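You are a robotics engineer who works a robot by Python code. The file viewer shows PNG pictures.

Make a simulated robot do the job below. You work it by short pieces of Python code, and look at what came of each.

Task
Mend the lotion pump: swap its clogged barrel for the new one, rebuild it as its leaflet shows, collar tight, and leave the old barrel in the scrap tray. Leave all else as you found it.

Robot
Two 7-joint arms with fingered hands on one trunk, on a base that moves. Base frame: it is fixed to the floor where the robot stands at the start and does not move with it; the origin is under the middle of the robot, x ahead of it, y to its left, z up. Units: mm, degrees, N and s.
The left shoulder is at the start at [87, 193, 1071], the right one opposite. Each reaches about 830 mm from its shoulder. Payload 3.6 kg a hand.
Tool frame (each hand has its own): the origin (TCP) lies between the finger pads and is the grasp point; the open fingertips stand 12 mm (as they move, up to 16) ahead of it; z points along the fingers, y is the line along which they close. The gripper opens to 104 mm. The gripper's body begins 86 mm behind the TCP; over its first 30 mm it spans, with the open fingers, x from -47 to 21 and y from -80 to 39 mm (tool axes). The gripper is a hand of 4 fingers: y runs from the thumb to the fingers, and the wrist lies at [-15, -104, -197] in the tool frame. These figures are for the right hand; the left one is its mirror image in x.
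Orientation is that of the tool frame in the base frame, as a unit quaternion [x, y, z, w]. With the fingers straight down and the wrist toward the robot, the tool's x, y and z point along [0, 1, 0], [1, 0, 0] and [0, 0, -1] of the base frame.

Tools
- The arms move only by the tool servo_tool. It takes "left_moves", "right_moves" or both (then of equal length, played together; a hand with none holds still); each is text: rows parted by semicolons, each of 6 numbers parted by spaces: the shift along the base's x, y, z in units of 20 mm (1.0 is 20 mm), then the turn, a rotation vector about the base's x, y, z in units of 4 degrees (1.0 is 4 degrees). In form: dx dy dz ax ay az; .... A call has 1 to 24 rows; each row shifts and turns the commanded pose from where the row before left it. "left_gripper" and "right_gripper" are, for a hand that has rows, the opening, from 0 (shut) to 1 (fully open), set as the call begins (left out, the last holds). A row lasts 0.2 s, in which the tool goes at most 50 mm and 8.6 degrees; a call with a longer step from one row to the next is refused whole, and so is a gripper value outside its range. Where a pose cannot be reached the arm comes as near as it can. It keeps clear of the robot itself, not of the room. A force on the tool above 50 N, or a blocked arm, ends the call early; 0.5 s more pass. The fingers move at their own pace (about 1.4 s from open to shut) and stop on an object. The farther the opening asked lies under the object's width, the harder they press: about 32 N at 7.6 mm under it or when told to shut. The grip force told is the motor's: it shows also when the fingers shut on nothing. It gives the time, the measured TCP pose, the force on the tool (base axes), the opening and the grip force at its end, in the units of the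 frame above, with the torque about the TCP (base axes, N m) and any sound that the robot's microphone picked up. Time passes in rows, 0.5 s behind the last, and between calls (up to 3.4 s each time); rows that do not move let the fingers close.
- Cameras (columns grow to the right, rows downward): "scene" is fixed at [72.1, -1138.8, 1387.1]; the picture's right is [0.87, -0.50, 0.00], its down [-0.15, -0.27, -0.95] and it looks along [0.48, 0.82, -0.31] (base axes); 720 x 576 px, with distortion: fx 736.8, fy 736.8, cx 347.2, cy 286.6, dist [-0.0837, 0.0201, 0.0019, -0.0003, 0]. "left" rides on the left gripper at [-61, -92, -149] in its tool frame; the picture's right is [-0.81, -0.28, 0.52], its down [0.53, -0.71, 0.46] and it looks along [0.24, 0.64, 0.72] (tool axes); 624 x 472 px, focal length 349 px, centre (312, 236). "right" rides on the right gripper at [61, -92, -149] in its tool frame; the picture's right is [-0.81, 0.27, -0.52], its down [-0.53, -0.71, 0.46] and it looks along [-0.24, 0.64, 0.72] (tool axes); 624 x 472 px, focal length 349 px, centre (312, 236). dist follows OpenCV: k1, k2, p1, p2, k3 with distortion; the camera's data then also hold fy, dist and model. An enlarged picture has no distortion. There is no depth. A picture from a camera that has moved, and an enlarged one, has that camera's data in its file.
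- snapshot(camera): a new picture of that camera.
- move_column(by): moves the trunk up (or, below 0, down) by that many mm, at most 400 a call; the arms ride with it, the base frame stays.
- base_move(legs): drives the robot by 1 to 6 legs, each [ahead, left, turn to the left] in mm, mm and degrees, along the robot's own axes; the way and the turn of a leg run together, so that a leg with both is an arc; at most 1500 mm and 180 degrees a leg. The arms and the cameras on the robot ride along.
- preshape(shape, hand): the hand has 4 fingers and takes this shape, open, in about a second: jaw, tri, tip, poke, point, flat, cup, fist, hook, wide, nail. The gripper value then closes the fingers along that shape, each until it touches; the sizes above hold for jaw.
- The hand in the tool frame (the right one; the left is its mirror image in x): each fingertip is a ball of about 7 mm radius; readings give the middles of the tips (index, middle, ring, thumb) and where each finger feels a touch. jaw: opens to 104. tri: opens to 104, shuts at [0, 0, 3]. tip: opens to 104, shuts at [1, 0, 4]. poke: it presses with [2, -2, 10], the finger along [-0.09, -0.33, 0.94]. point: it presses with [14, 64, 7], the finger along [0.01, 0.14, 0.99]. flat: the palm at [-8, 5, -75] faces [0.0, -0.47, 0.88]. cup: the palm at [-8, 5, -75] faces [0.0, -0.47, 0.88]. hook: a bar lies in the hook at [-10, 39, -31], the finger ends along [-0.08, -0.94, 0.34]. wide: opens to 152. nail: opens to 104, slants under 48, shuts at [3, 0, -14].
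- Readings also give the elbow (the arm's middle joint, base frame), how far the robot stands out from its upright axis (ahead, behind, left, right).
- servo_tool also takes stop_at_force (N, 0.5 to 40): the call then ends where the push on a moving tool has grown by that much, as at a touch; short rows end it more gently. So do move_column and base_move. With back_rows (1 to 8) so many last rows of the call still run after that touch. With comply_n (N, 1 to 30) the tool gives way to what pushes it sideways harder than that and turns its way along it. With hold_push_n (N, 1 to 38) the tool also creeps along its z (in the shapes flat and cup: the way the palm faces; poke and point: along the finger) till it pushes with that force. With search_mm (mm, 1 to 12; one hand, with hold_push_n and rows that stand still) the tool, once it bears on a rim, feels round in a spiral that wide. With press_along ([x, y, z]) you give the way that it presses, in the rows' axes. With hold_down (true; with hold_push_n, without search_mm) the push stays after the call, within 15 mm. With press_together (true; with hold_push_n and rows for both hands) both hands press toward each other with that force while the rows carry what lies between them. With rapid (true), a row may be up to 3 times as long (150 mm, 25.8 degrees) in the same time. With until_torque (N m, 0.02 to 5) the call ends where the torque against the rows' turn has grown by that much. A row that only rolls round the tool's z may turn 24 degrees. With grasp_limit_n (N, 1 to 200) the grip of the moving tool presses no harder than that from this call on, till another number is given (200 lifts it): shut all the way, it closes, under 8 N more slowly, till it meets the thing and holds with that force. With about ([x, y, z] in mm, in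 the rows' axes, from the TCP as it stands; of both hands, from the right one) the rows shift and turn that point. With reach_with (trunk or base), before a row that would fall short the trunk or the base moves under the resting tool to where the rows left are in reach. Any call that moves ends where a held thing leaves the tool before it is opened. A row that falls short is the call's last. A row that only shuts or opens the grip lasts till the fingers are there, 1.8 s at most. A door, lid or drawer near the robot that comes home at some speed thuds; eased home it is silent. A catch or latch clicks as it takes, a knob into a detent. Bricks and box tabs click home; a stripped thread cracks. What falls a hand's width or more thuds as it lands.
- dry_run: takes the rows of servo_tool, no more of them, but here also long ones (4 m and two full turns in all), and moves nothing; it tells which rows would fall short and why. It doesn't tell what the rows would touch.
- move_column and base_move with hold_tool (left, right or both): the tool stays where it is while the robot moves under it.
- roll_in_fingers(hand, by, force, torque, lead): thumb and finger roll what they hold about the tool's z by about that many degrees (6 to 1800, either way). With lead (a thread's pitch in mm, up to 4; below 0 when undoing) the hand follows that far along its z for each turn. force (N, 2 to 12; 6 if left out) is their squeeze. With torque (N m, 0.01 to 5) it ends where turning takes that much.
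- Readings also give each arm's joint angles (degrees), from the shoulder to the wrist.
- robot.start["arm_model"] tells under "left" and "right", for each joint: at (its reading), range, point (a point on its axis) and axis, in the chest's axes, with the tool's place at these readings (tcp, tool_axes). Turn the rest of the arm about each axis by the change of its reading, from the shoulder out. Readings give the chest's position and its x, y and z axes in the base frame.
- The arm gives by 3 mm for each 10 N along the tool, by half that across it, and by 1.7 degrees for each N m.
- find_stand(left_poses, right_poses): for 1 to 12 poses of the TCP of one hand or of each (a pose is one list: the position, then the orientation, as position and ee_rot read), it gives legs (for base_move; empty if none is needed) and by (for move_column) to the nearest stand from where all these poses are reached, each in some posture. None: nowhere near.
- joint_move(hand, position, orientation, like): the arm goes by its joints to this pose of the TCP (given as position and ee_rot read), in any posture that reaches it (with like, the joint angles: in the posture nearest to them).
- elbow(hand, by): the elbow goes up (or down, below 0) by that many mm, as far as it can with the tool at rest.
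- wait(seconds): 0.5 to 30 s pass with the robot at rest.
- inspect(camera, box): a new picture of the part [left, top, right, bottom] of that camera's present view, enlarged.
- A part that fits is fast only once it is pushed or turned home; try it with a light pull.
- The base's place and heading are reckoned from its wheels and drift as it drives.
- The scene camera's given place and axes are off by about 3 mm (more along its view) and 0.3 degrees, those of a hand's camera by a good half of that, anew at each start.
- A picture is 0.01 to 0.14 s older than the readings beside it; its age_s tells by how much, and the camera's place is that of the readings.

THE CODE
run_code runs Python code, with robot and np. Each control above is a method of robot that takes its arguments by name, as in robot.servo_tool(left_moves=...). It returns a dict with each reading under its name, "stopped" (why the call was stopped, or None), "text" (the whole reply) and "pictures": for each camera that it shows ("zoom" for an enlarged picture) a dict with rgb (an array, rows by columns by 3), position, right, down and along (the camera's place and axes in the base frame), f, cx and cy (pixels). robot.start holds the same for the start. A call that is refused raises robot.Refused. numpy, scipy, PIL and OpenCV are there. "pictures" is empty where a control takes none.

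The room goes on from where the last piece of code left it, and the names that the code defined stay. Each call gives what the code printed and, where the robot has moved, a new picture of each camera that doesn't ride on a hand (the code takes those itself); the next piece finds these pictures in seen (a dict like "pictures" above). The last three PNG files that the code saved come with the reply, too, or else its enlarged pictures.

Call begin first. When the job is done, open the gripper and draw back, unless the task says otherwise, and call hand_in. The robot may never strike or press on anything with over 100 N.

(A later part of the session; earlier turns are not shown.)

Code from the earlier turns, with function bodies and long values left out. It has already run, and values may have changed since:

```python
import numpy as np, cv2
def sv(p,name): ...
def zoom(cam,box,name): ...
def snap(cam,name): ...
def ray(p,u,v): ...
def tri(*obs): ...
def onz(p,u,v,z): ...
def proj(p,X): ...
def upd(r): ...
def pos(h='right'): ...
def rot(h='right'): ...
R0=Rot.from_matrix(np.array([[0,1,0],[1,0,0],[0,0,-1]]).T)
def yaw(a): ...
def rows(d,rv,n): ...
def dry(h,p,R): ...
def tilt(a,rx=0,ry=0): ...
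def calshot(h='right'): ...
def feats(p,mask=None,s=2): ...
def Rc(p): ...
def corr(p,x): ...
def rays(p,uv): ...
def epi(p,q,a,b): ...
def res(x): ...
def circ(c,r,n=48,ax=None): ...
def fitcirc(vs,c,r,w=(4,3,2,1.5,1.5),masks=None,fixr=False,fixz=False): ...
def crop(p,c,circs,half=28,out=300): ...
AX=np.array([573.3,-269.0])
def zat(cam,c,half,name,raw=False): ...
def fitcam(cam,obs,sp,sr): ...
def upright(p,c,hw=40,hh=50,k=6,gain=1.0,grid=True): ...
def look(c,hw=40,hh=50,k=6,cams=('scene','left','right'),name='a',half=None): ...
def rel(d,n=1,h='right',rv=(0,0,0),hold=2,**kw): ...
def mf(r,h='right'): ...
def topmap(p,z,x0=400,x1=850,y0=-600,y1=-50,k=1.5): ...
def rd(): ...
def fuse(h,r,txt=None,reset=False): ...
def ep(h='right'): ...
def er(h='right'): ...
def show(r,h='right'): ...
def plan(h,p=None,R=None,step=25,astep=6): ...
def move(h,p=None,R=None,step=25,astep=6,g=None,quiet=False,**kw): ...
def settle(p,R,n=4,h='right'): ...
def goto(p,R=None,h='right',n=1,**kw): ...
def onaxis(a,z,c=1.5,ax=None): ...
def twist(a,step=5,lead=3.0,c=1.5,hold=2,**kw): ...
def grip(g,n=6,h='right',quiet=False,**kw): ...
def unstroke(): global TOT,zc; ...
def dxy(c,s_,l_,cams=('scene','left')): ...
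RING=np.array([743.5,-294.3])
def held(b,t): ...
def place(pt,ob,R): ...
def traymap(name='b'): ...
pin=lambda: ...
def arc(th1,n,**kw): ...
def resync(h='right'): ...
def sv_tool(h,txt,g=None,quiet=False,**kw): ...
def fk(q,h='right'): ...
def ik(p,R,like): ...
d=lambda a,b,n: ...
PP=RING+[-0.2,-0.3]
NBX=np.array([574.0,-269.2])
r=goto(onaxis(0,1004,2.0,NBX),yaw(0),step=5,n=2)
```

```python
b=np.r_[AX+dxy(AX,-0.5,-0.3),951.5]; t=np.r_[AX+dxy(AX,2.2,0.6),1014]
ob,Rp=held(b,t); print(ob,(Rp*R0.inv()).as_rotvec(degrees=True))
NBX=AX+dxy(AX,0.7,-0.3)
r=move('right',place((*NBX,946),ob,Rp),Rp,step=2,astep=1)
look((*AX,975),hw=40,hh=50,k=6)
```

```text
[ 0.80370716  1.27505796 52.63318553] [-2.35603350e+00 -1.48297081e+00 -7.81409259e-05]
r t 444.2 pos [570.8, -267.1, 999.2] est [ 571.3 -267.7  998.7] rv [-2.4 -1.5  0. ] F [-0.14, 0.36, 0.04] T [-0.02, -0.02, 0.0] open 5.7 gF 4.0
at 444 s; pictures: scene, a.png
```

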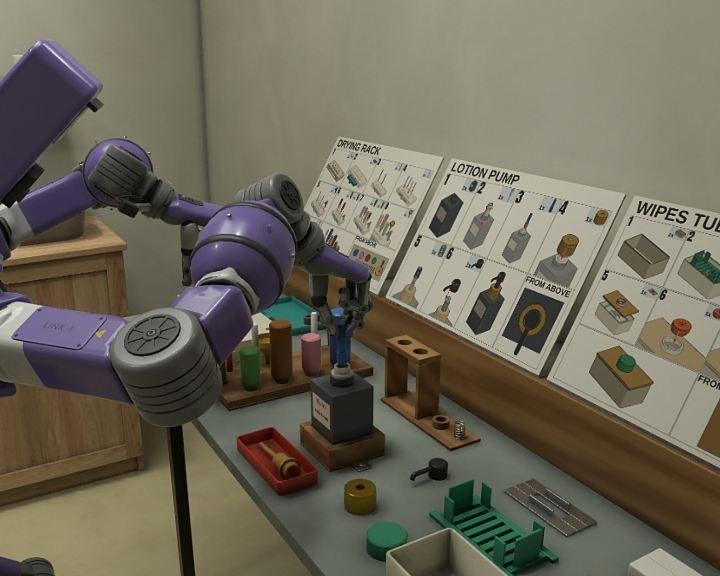

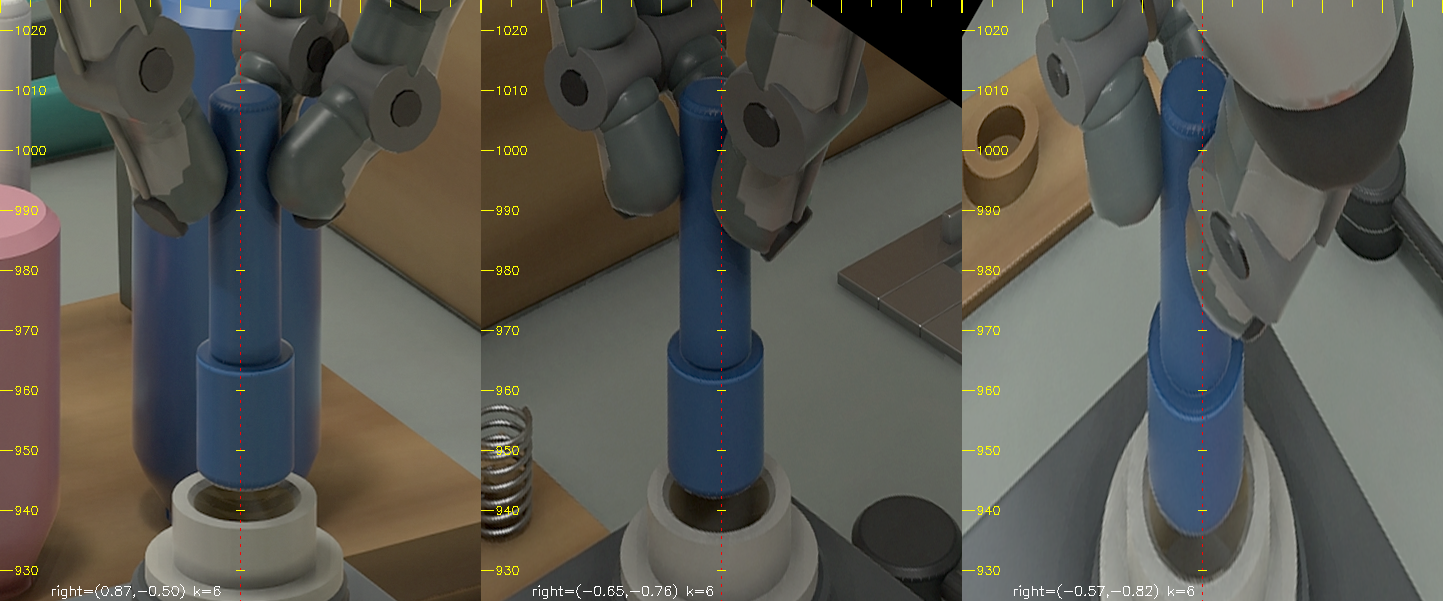

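```python
r=rel((*dxy(AX,-0.15,0.6),0),1,hold=0)
r=rel((0,0,-31),24,hold=0,stop_at_force=1.8)
r=rel((0,0,0),1,hold=2)
look((*AX,960),hw=40,hh=45,k=6)
```

```text
r t 444.9 pos [570.9, -267.9, 997.7] est [ 570.9 -268.1  998.5] rv [-2.4 -1.5  0. ] F [0.6, -0.1, -0.2] T [0.0, 0.01, -0.01] open 5.7 gF 4.3  
r t 446.4 pos [570.8, -267.8, 995.1] est [ 570.8 -268.1  995.1] rv [-2.4 -1.5  0.1] F [0.5, -0.5, -0.3] T [0.01, -0.01, 0.02] open 4.8 gF 4.6 STOP stopped in row 5 (right hand): the force on the tool changed by as much as was asked; the commanded pose now lies on the row's line, as far along as the tool got 
r t 447.0 pos [571.0, -268.4, 994.4] est [ 570.9 -268.1  994.7] rv [-2.4 -1.5  0.1] F [-0.04, -0.16, 0.1] T [0.0, 0.01, 0.03] open 4.8 gF 4.7
at 447 s; pictures: scene, a.png
```

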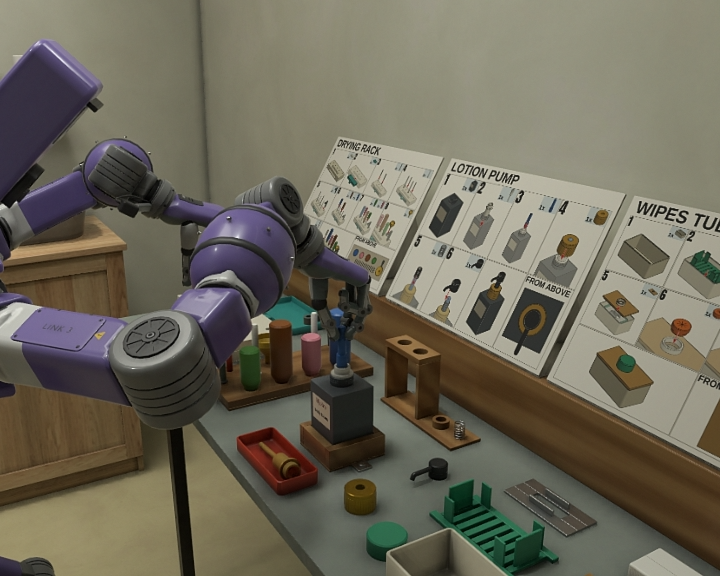

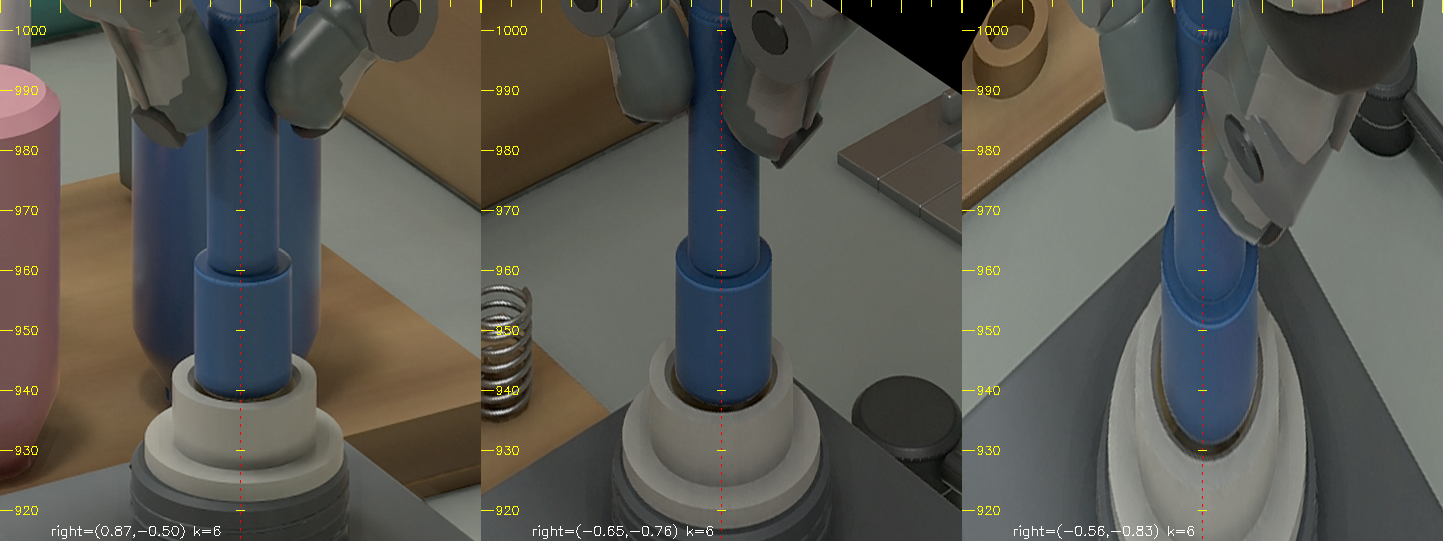

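```python
r=rel((*dxy(AX,0.25,-0.35),0),1,hold=1)
r=rel((0,0,-27),24,hold=0,stop_at_force=2.2)
r=rel((0,0,0),1,hold=2)
look((*AX,960),hw=40,hh=45,k=6)
```

```text
r t 447.5 pos [571.0, -268.3, 994.4] est [ 571.2 -268.   994.7] rv [-2.4 -1.5  0.1] F [0.6, -0.1, -0.1] T [0.02, -0.01, -0.02] open 4.8 gF 4.8  
r t 452.7 pos [571.0, -267.8, 972.5] est [ 571.2 -267.9  972.5] rv [-2.5 -1.5  0.1] F [0.9, -0.2, 1.1] T [0.01, -0.03, 0.02] open 5.6 gF 4.2 STOP stopped in row 23 (right hand): the force on the tool changed by as much as was asked; the commanded pose now lies on the row's line, as far along as the tool got 
r t 453.4 pos [571.0, -267.7, 972.6] est [ 571.2 -267.9  972.5] rv [-2.5 -1.5  0.1] F [0.09, -0.02, 0.51] T [-0.01, 0.01, 0.01] open 5.2 gF 4.9
at 453 s; pictures: scene, a.png
```

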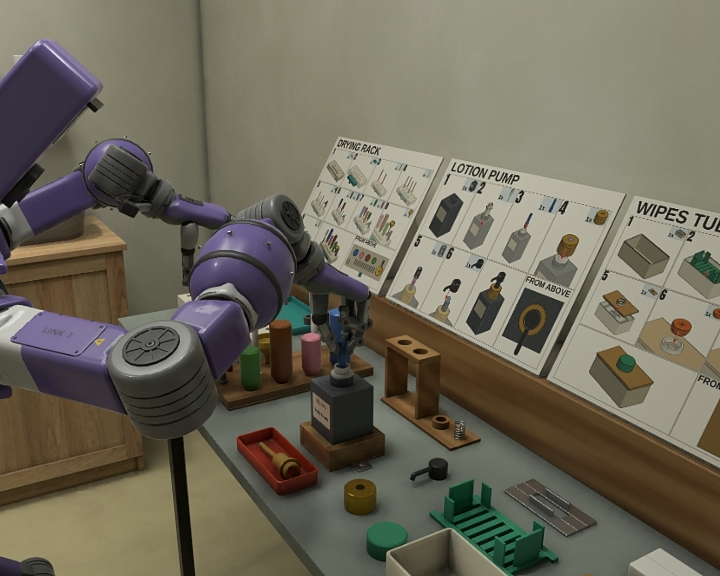

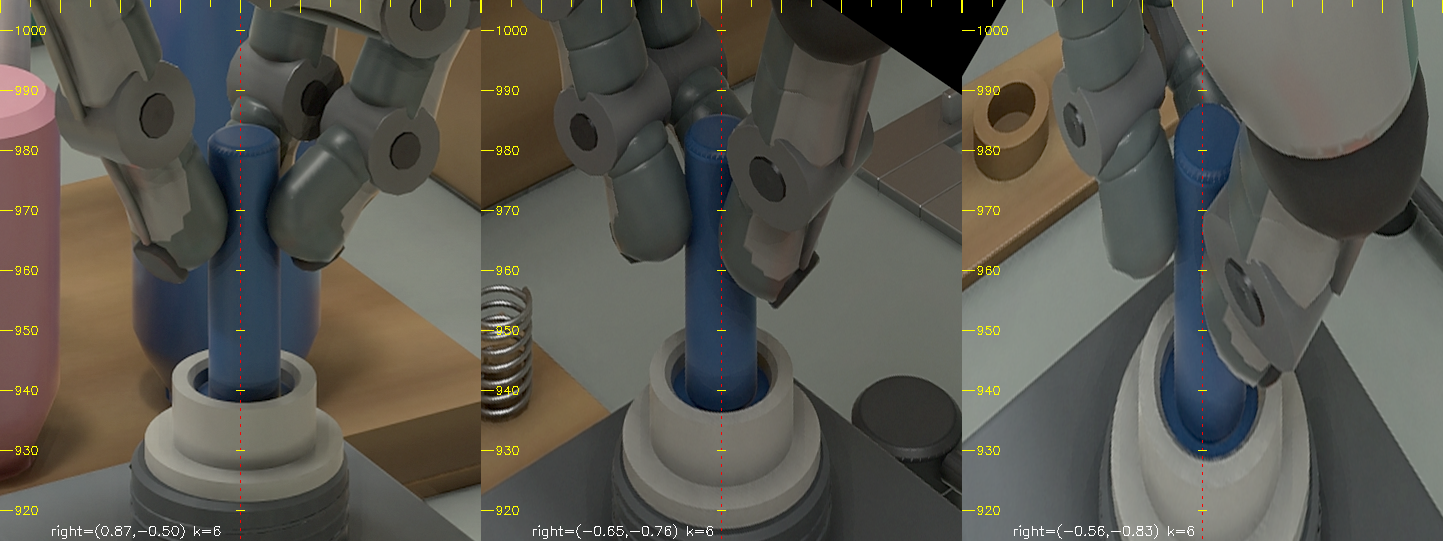

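```python
r=grip(0.3,6)
r=rel((0,0,50),5)
look((*AX,960),hw=40,hh=45,k=6,name='b')
CP=np.array([520.2,-410.0])
move('right',(530,-400,1020),yaw(10),g=0.6)
r=goto(onaxis(10,870,1.2,CP),yaw(10),step=20,n=2)
r=goto(onaxis(10,822,1.2,CP),yaw(10),step=10,n=3)
print(r['right_joint angles'],r['right_elbow'])
look((*CP,820),hw=55,hh=40,k=5,cams=('scene','right'))
```

```text
r t 455.8 pos [571.0, -267.7, 972.5] est [ 571.2 -267.9  972.5] rv [-2.5 -1.5  0.1] F [0.11, -0.09, 0.19] T [-0.03, 0.0, 0.01] open 31.9 gF 0.0  
  tips [[9.0, 22.5, 4.7], [-9.2, 21.9, 3.7], [-25.1, -7.1, -56.3], [0.2, -22.7, 3.5]]
r t 457.3 pos [571.1, -267.7, 1021.8] est [ 571.2 -267.9 1022.1] rv [-2.5 -1.6  0.1] F [-0.08, -0.23, -0.32] T [0.0, 0.0, 0.0] open 31.9 gF 0.0  
r t 459.1 pos [529.8, -401.3, 1020.3] est [ 529.9 -400.6 1020.2] rv [-0.1 -0.1 10. ] F [0.04, -0.37, 0.06] T [-0.01, -0.02, -0.01] open 60.0 gF 0.1  
r t 462.6 pos [518.8, -410.9, 870.1] est [ 519.  -410.4  870. ] rv [-0.   0.1 10. ] F [-0.13, 0.39, 0.1] T [0.0, -0.04, -0.04] open 60.0 gF 0.0  
r t 466.2 pos [518.1, -409.9, 822.6] est [ 518.9 -410.2  822.1] rv [-0.  0. 10.] F [0.31, 0.04, 0.05] T [-0.05, 0.02, -0.02] open 60.0 gF 0.1  
[92.2, 84.9, -65.5, 102.8, 79.5, -47.2, 10.4] [138.9, -501.5, 1057.5]
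at 466 s; pictures: scene, b.png, a.png
```

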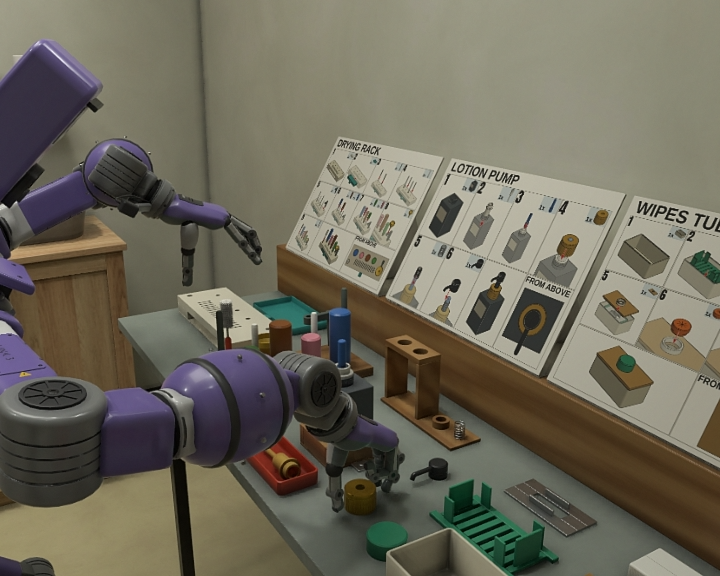

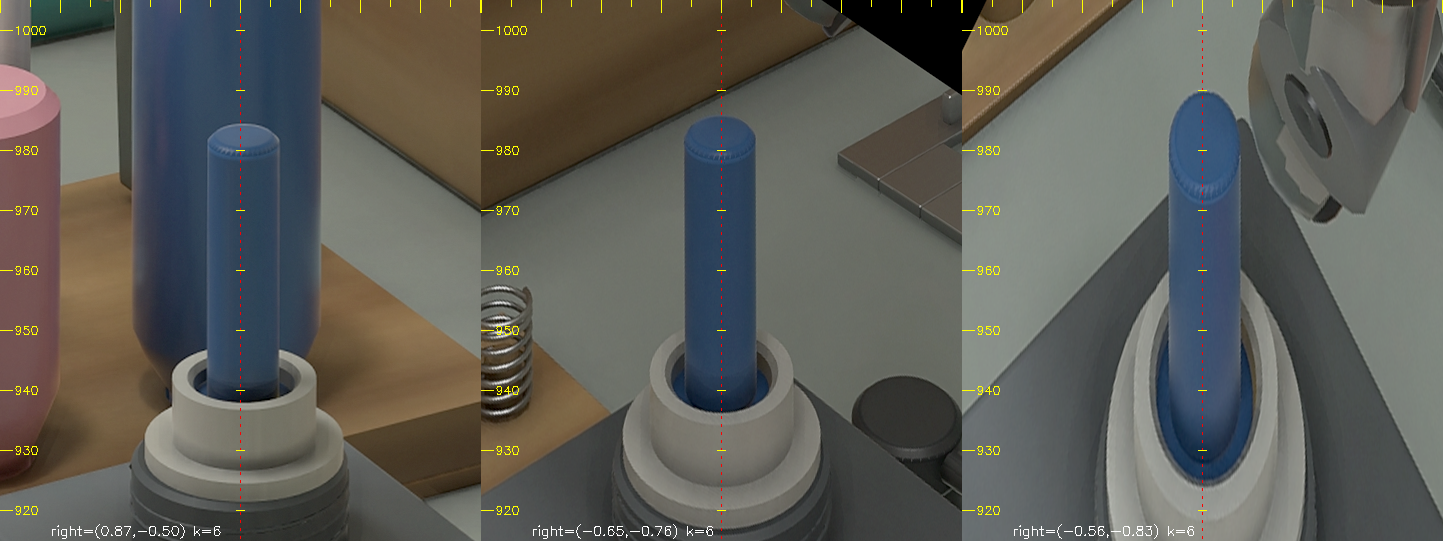

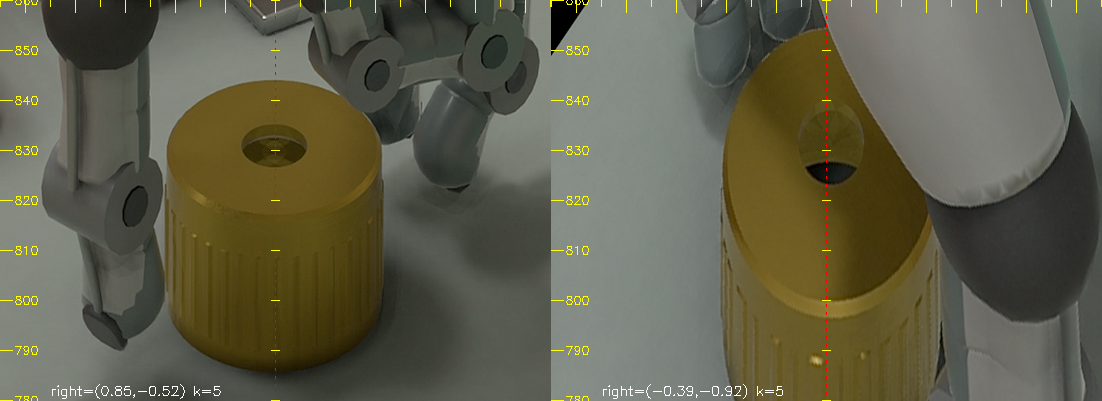

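```python
r=grip(0.48,3)
r=grip(0.0,9,grasp_limit_n=15)
print(r.get('right_touch'))
r=rel((0,0,40),6,hold=1)
move('right',(530,-400,1030),yaw(10),step=20)
r=goto(onaxis(10,1030,1.2),yaw(10),step=15)
r=goto(onaxis(10,1010,1.2),yaw(10),step=5,n=3)
print(r['right_joint angles'],r['right_elbow'])
print(robot.dry_run(right_moves=rows((0,0,-68),(0,0,0),3)+';'+rows((0,0,0),(0,0,45),6)+';'+rows((0,0,0),(0,0,-95),12))['text'])
look((*AX,990),hw=40,hh=45,k=6)
```

```text
r t 467.4 pos [518.1, -409.8, 822.6] est [ 518.9 -410.2  822.1] rv [-0.  0. 10.] F [0.07, -0.35, 0.16] T [0.0, 0.03, -0.02] open 49.6 gF 0.0  
  tips [[8.6, 31.1, 3.8], [-9.6, 32.2, 4.0], [-25.1, -7.1, -56.3], [-0.2, -32.7, 3.2]]
r t 469.8 pos [518.1, -409.7, 822.8] est [ 518.9 -410.2  822.1] rv [-0.  0. 10.] F [0.26, 0.2, 0.18] T [0.0, -0.03, -0.02] open 34.8 gF 10.5  
  tips [[8.5, 24.6, 4.7], [-9.1, 23.8, 4.3], [-25.0, -3.8, -65.5], [0.2, -27.0, 3.8]]
[[7.3, 20.3, 4.3], [-7.0, 20.6, 4.5], None, [1.1, -21.9, 3.9]]
r t 471.4 pos [518.6, -409.6, 862.1] est [ 518.8 -410.1  862.1] rv [-0.   0.1 10. ] F [0.5, -0.3, -0.3] T [0.0, 0.02, 0.02] open 34.7 gF 10.5  
r t 474.0 pos [529.4, -399.5, 1029.6] est [ 529.7 -399.8 1029.8] rv [0.1 0.  9.9] F [-0.33, 0.01, -0.15] T [0.01, -0.02, 0.03] open 34.7 gF 10.1  
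r t 477.3 pos [571.6, -269.2, 1030.7] est [ 572.1 -269.2 1030. ] rv [-0. -0. 10.] F [0.08, -0.19, -0.22] T [0.01, 0.0, -0.02] open 36.0 gF 10.6  
r t 480.7 pos [571.8, -268.9, 1009.8] est [ 572.1 -269.2 1010. ] rv [-0.  -0.  10.1] F [0.29, -0.06, -0.08] T [-0.01, -0.02, 0.03] open 35.6 gF 10.6  
[117.9, 59.7, -55.7, 102.1, 74.5, -86.3, 27.6] [265.3, -448.4, 1068.5]
every row is in reach
right fingertips at the last pose, as now bent (base frame): [[596.0, -278.0, 938.0], [585.0, -292.0, 938.0], [553.0, -286.0, 1008.0], [551.0, -252.0, 939.0]]
at 481 s; pictures: scene, a.png
```

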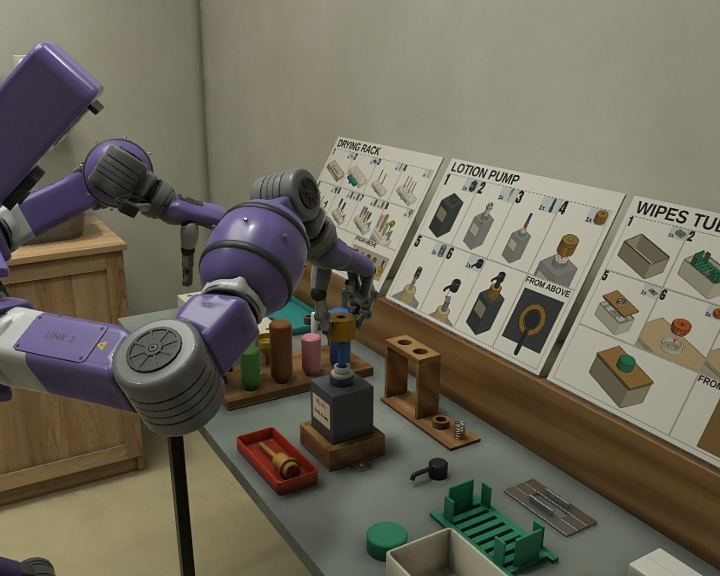

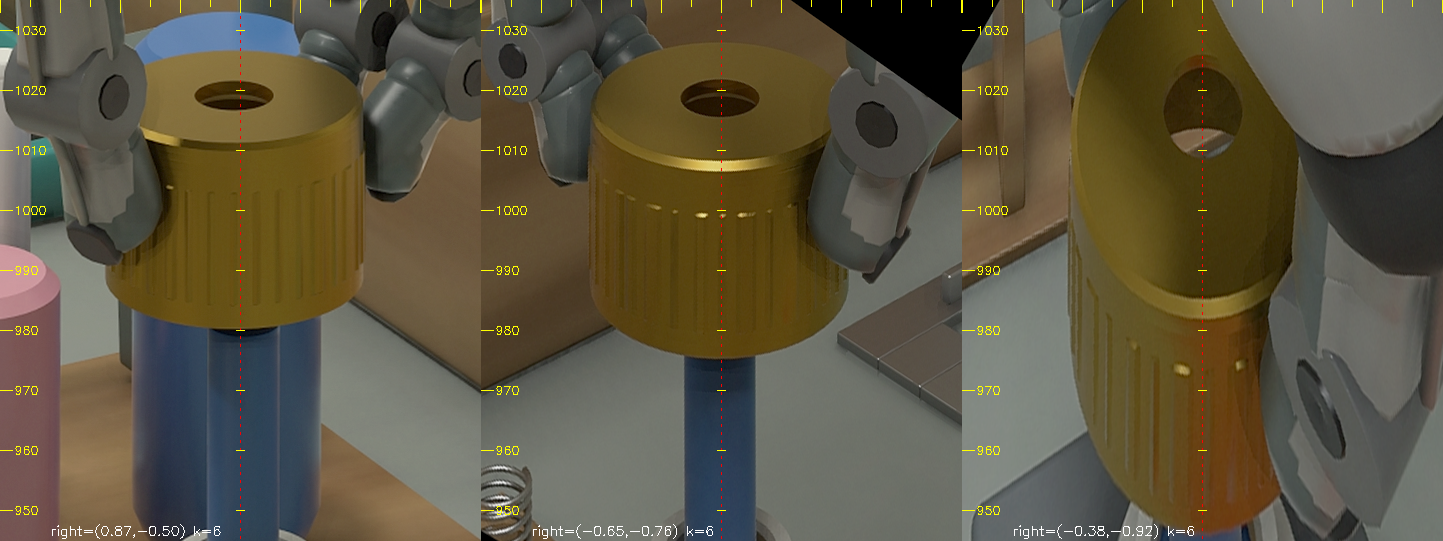

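```python
r=rel((*dxy(AX,1.65,0.05),0),1,hold=0)
r=rel((0,0,-31),12,hold=0,stop_at_force=2)
r=rel((0,0,0),1,hold=1)
look((*AX,970),hw=40,hh=45,k=6)
```

```text
r t 481.2 pos [574.7, -270.1, 1010.6] est [ 573.5 -270.3 1010.1] rv [-0.  -0.  10.1] F [-0.3, -0.3, -0.1] T [-0.02, -0.03, -0.01] open 35.6 gF 10.2  
r t 484.1 pos [573.2, -269.4, 978.4] est [ 573.5 -270.1  979. ] rv [-0.  -0.  10.1] F [-0.6, -0.6, -0.2] T [0.0, -0.01, -0.01] open 34.6 gF 10.3  
r t 484.6 pos [573.4, -270.1, 979.3] est [ 573.5 -270.1  979. ] rv [-0.  -0.  10.1] F [-0.07, -0.42, -0.22] T [-0.01, 0.01, -0.02] open 34.6 gF 10.2
at 485 s; pictures: scene, a.png
```

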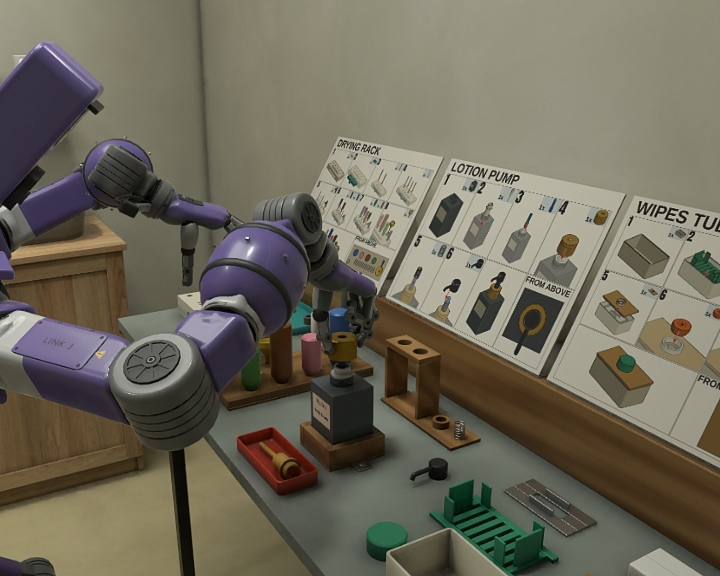

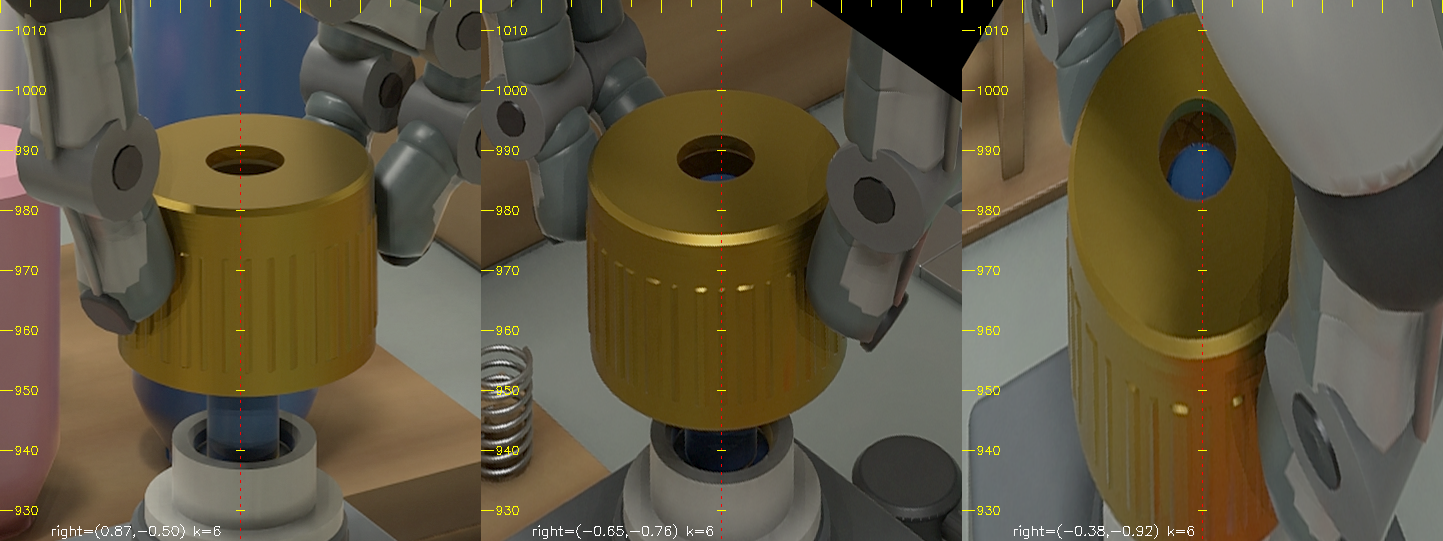

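```python
t=np.r_[AX+dxy(AX,0.8,-0.9),988.3]; b=np.r_[AX+dxy(AX,1.2,-0.6),960]
_,Rp=held(b,t); oh=er().inv().apply(t-ep()); print((Rp*R0.inv()).as_rotvec(degrees=True))
r=move('right',place((*(AX+dxy(AX,0.55,-0.2)),988),oh,Rp),Rp,step=2,astep=1)
r=rel((0,0,-16),14,hold=0,stop_at_force=2.2)
r=rel((0,0,0),1,hold=2)
look((*AX,955),hw=40,hh=45,k=6)
```

```text
[ 1.07272538  0.19705975 10.11095376]
r t 485.5 pos [573.0, -270.7, 977.3] est [ 572.9 -270.4  978.5] rv [ 1.1  0.2 10.1] F [0.09, 0.13, -0.1] T [0.0, 0.0, 0.0] open 34.7 gF 10.8  
r t 488.7 pos [572.8, -271.1, 963.4] est [ 572.9 -270.5  962.6] rv [ 1.1  0.2 10.1] F [0.0, -0.4, -0.4] T [-0.01, 0.0, 0.01] open 35.0 gF 10.4  
r t 489.4 pos [572.8, -271.1, 963.5] est [ 572.9 -270.5  962.6] rv [ 1.1  0.2 10.1] F [-0.03, 0.23, -0.24] T [-0.01, 0.0, 0.03] open 35.0 gF 11.0
at 489 s; pictures: scene, a.png
```

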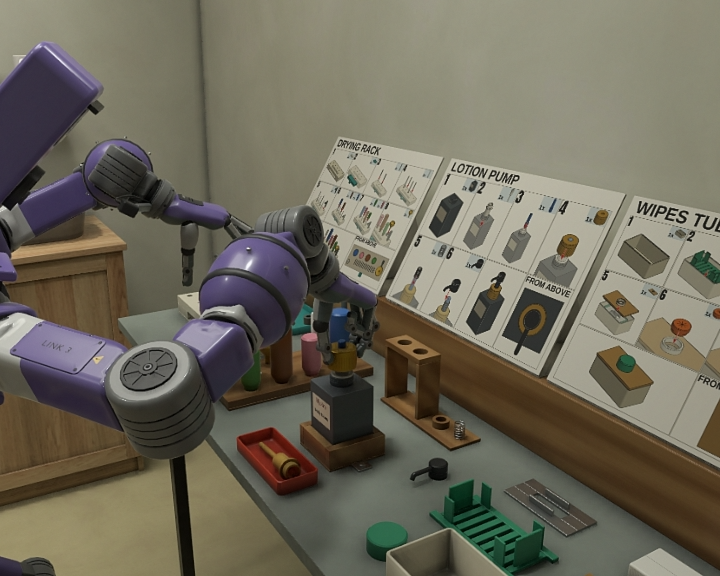

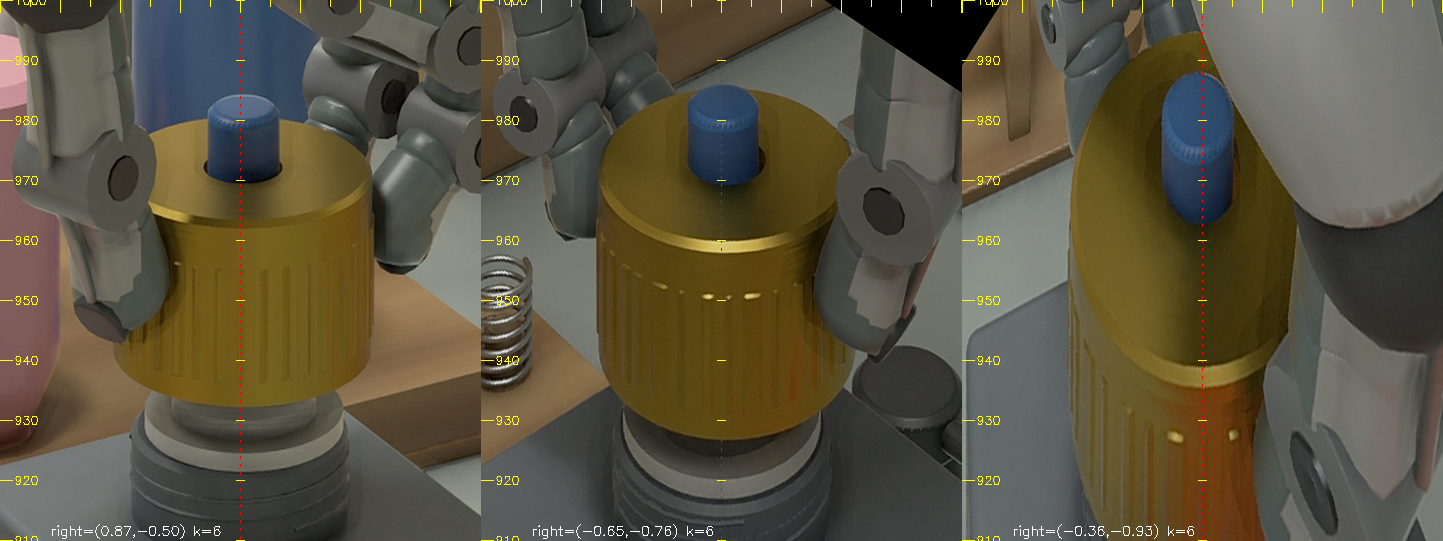

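```python
r=rel((*dxy(AX,-0.4,-0.7),0),1,hold=0)
r=rel((0,0,-24),20,hold=0,stop_at_force=3)
r=rel((0,0,0),1,hold=2)
look((*AX,945),hw=40,hh=45,k=6)
```

```text
r t 489.8 pos [570.9, -269.8, 964.3] est [ 572.7 -269.7  962.8] rv [ 1.1  0.2 10.1] F [-0.1, -0.5, -0.8] T [0.0, 0.01, -0.02] open 35.0 gF 10.8  
r t 494.3 pos [571.7, -270.4, 944.4] est [ 572.6 -269.7  944. ] rv [ 1.1  0.2 10.1] F [1.0, -0.6, 1.2] T [0.01, -0.03, -0.01] open 33.5 gF 13.2 STOP stopped in row 20 (right hand): the force on the tool changed by as much as was asked; the commanded pose now lies on the row's line, as far along as the tool got 
r t 495.0 pos [571.8, -270.3, 944.3] est [ 572.6 -269.7  944. ] rv [ 1.1  0.2 10.1] F [0.23, -0.79, 0.56] T [-0.01, 0.02, -0.02] open 34.4 gF 9.8
at 495 s; pictures: scene, a.png
```

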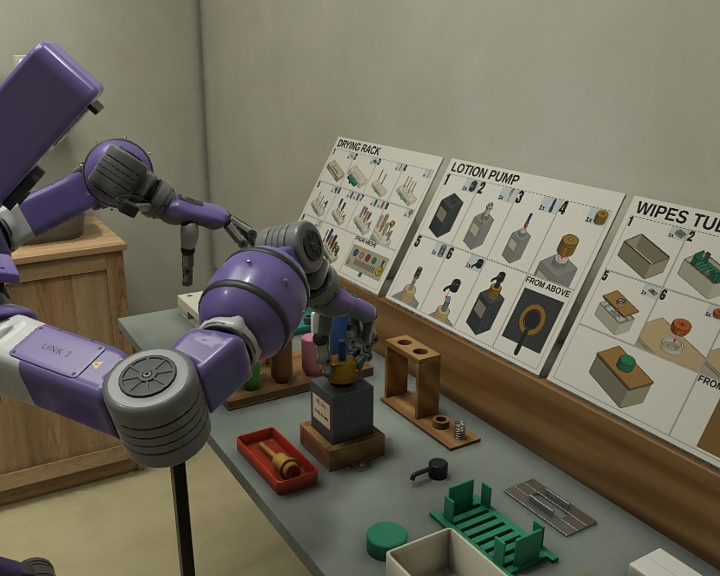

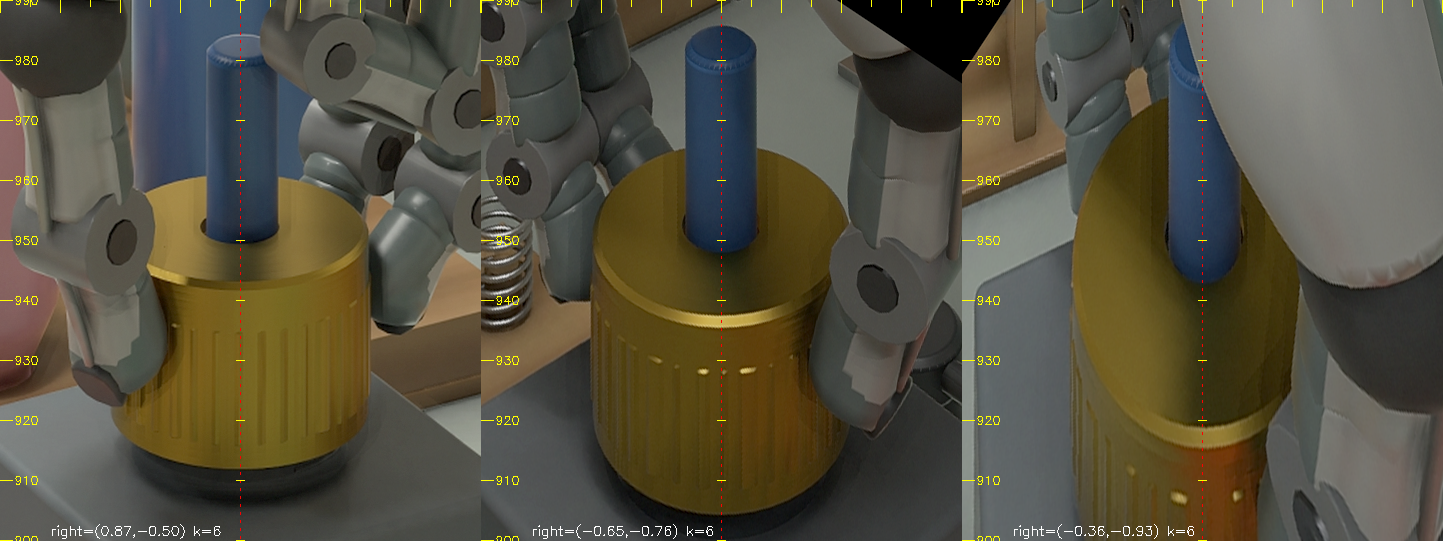

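```python
r=rel((0,0,-0.8),1,hold=2)
r=twist(-25,step=4,lead=3,c=1.0,until_torque=0.25)
r=twist(-25,step=4,lead=3,c=1.0,until_torque=0.25)
TOT=50
look((*AX,940),hw=40,hh=45,k=6,cams=('scene','left'))
```

```text
r t 495.7 pos [571.8, -270.3, 944.3] est [ 572.6 -269.7  943.2] rv [ 1.1  0.2 10.1] F [0.24, -0.9, 1.23] T [0.01, 0.03, 0.0] open 34.4 gF 10.5  
r t 497.6 pos [571.6, -269.9, 944.0] est [ 572.4 -269.4  943.5] rv [  1.1  -0.1 -14.9] F [-1.62, -2.04, 0.05] T [-0.01, -0.01, 0.04] open 34.3 gF 14.8  
r t 499.8 pos [571.6, -270.1, 942.9] est [ 572.5 -269.2  943.1] rv [  1.1  -0.3 -39.9] F [-2.94, -2.21, 0.26] T [-0.02, 0.05, 0.06] open 34.3 gF 14.8
at 500 s; pictures: scene, a.png
```

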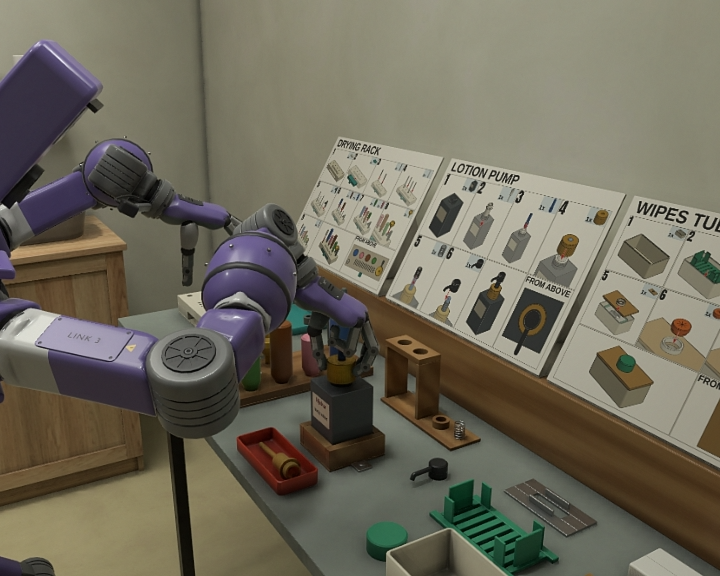

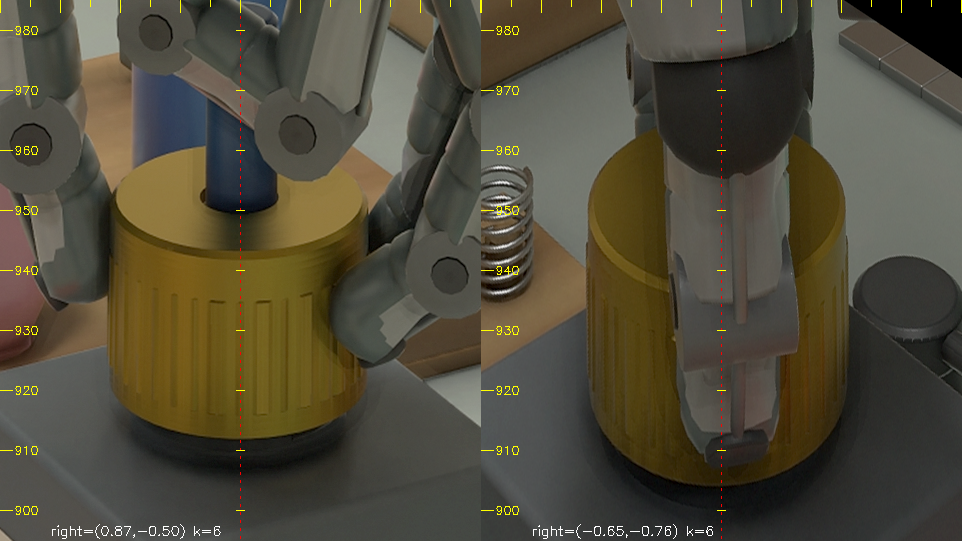

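```python
zc=941.5
def tstroke(tq=0.2,lim=20):
    global TOT,zc
    grip(0.56,4,quiet=True)
    r=move('right',onaxis(50,zc,c=1.0),yaw(50),astep=8,quiet=True)
    r=settle(onaxis(50,zc,c=1.0),yaw(50),2)
    r=grip(0.0,9,grasp_limit_n=lim,quiet=True)
    r=rel((0,0,-0.6),1,hold=1,quiet=True)
    r=twist(-90,step=5,lead=3,c=1.0,until_torque=tq)
    a=50-(rot()*R0.inv()).as_rotvec(degrees=True)[2]; TOT+=a; zc-=a/360*3; print('TOT',round(TOT))
    return r
for i in range(3):
    r=tstroke()
    if r['stopped']: break
look((*AX,940),hw=40,hh=45,k=6,cams=('scene','left'))
```

```text
r t 506.3 pos [571.8, -268.9, 942.8] est [ 572.4 -269.5  941.9] rv [ 0. -0. 50.] F [0.0, -0.2, -0.29] T [0.03, 0.0, 0.01] open 58.5 gF 0.1  
r t 514.3 pos [571.6, -268.0, 940.3] est [ 572.1 -268.   940. ] rv [ -0.  -0. -40.] F [-2.48, -2.58, 1.09] T [-0.01, 0.03, 0.05] open 32.9 gF 19.9  
TOT 140
r t 520.7 pos [571.7, -270.9, 942.6] est [ 572.4 -270.1  941.7] rv [ 0.1  0.  49.9] F [0.1, 0.02, -0.22] T [-0.02, 0.0, 0.0] open 57.9 gF 0.1  
r t 528.5 pos [571.7, -268.7, 942.4] est [ 572.1 -268.6  941.8] rv [  0.1  -0.  -40.2] F [-2.03, -1.77, -0.25] T [0.05, -0.02, 0.02] open 33.5 gF 19.7  
TOT 230
r t 534.8 pos [572.6, -270.0, 940.8] est [ 572.7 -269.8  940. ] rv [ 0. -0. 50.] F [-0.14, 0.02, 0.14] T [-0.01, -0.02, -0.01] open 58.2 gF 0.0  
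r t 542.4 pos [571.4, -267.4, 939.2] est [ 571.5 -267.6  938.6] rv [ -0.   -0.1 -39.9] F [1.65, -0.39, 2.13] T [-0.01, -0.02, 0.04] open 31.6 gF 20.0  
TOT 320
at 542 s; pictures: scene, a.png
```

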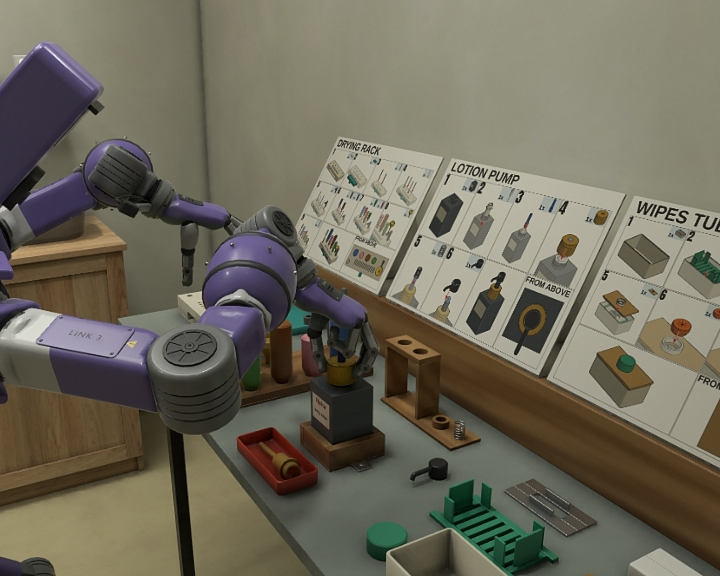

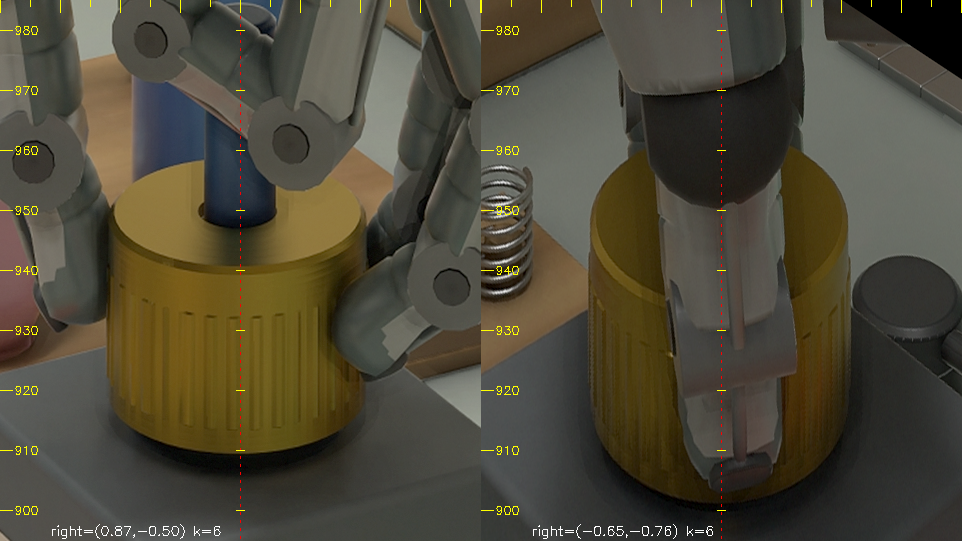

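```python
for i in range(5):
    r=tstroke(tq=0.2,lim=25)
    if r['stopped']: break
look((*AX,940),hw=40,hh=45,k=6,cams=('scene','left'))
```

```text
r t 548.8 pos [571.2, -268.6, 938.8] est [ 572.1 -269.3  939.1] rv [ 0.1  0.1 49.9] F [0.21, -0.02, 0.25] T [-0.01, -0.03, -0.02] open 58.2 gF 0.0  
r t 556.6 pos [573.5, -268.6, 940.6] est [ 573.2 -268.3  939.5] rv [  0.4  -0.  -39.9] F [-2.8, -0.29, 0.52] T [-0.03, -0.01, 0.03] open 32.2 gF 25.0  
TOT 410
r t 562.9 pos [571.8, -269.1, 937.6] est [ 572.7 -269.8  938.5] rv [-0.  0. 50.] F [-0.06, 0.38, 0.26] T [0.01, -0.02, 0.0] open 57.4 gF 0.0  
r t 570.7 pos [571.9, -268.0, 937.2] est [ 572.4 -267.9  937.2] rv [  0.    0.  -40.2] F [-2.75, -2.19, 0.05] T [-0.03, 0.01, 0.01] open 30.8 gF 24.9  
TOT 500
r t 577.2 pos [573.0, -269.8, 937.5] est [ 572.7 -269.8  937.7] rv [ 0. -0. 50.] F [0.16, -0.03, -0.41] T [0.02, 0.02, 0.04] open 58.1 gF 0.0  
r t 585.6 pos [570.9, -268.5, 937.8] est [ 571.9 -268.3  937.3] rv [ -0.    0.  -40.2] F [-3.58, -1.07, -0.17] T [0.01, 0.07, 0.03] open 32.3 gF 25.1  
TOT 590
r t 592.8 pos [572.5, -268.7, 936.8] est [ 572.6 -269.5  936.9] rv [ 0.  0. 50.] F [-0.31, 0.54, 0.06] T [0.03, 0.01, 0.03] open 58.1 gF 0.0  
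r t 600.6 pos [571.6, -268.1, 935.5] est [ 572.2 -268.1  935.5] rv [  0.1   0.  -40.1] F [-2.87, -0.26, 0.17] T [0.0, 0.05, 0.06] open 31.3 gF 24.9  
TOT 680
r t 606.9 pos [572.2, -269.3, 934.9] est [ 572.5 -269.6  935.7] rv [-0.1  0.  49.9] F [-0.16, -0.09, -0.17] T [0.0, 0.0, 0.01] open 58.5 gF 0.0  
r t 613.2 pos [573.9, -269.8, 934.0] est [ 573.9 -269.8  934. ] rv [-0.   0.   3.1] F [0.0, -0.2, -0.2] T [0.0, -0.01, 0.19] open 29.6 gF 24.7 STOP stopped in row 10 (right hand): the torque grew by the amount asked; the commanded pose is now the measured one 
TOT 727
at 613 s; pictures: scene, a.png
```

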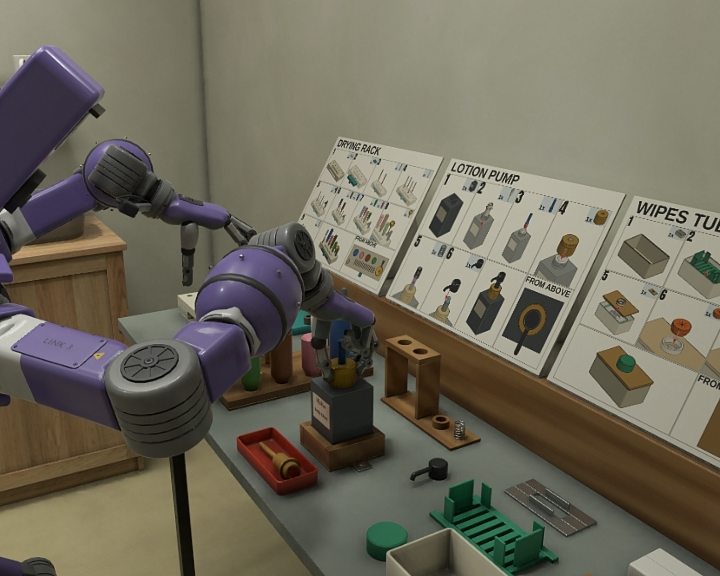

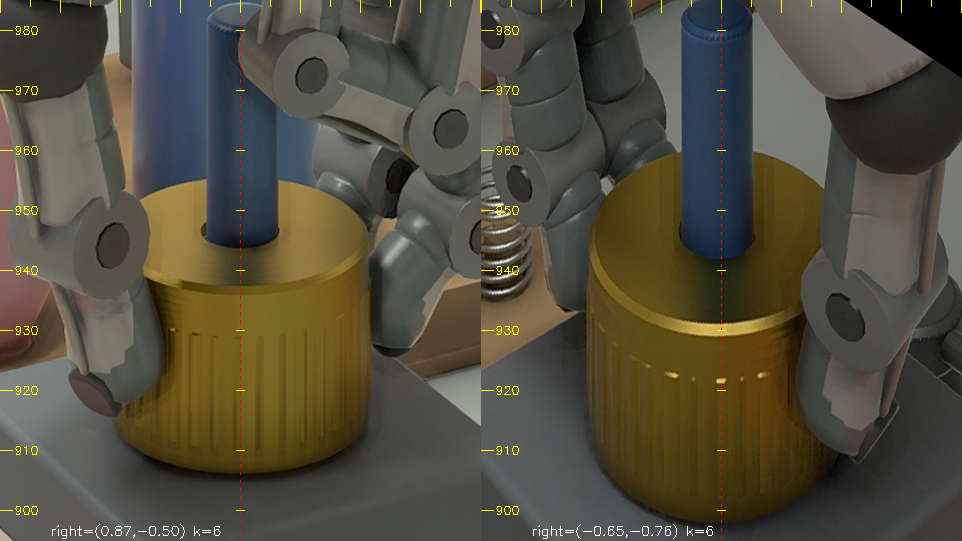

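```python
r=grip(0.0,4,grasp_limit_n=200)
for i in range(8):
    r=twist(-2.5,step=1.25,lead=3,c=1.0,hold=2)
    if r['right_ft_torque'][2]>0.42 or r['stopped'] or r.get('heard'): break
print(r['right_fingertips'],r.get('right_touch'))
look((*AX,930),hw=55,hh=45,k=5,cams=('scene','left'))
```

```text
r t 614.1 pos [573.7, -270.0, 934.0] est [ 573.9 -269.8  934. ] rv [-0.   0.   3.1] F [-0.37, -1.48, -0.2] T [0.03, -0.01, 0.25] open 28.4 gF 32.0  
  tips [[9.3, 23.5, 4.2], [-8.8, 23.0, 4.1], [-25.1, -5.3, -66.0], [-1.2, -25.8, 3.2]]
r t 615.0 pos [573.2, -268.8, 935.5] est [ 573.5 -269.3  934.7] rv [-0.   0.   0.8] F [-0.55, -1.16, -0.13] T [0.01, -0.04, 0.26] open 28.2 gF 31.7  
r t 615.9 pos [573.3, -268.8, 935.6] est [ 573.5 -269.2  934.7] rv [-0.   0.  -1.7] F [-1.64, -2.19, 0.15] T [0.03, 0.0, 0.27] open 28.2 gF 32.1  
r t 616.8 pos [573.2, -268.8, 935.5] est [ 573.6 -269.2  934.7] rv [-0.   0.  -4.2] F [-1.26, -2.83, 0.34] T [0.02, -0.04, 0.28] open 28.3 gF 32.0  
r t 617.7 pos [573.1, -268.7, 935.5] est [ 573.6 -269.1  934.7] rv [-0.   0.  -6.7] F [-0.55, -0.99, -0.14] T [-0.01, -0.01, 0.36] open 28.2 gF 31.4  
r t 618.6 pos [572.7, -268.7, 935.7] est [ 573.2 -268.8  935.1] rv [-0.  -0.  -9.1] F [1.05, -2.56, -0.25] T [0.01, -0.03, 0.44] open 27.7 gF 31.9  
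[[9.3, 23.5, 4.2], [-8.2, 22.4, 4.6], [-25.1, -5.3, -66.0], [-0.5, -26.2, 2.6]] [[7.4, 19.6, 4.0], [-6.9, 19.9, 3.6], None, [-0.3, -21.1, 3.5]]
at 619 s; pictures: scene, a.png
```

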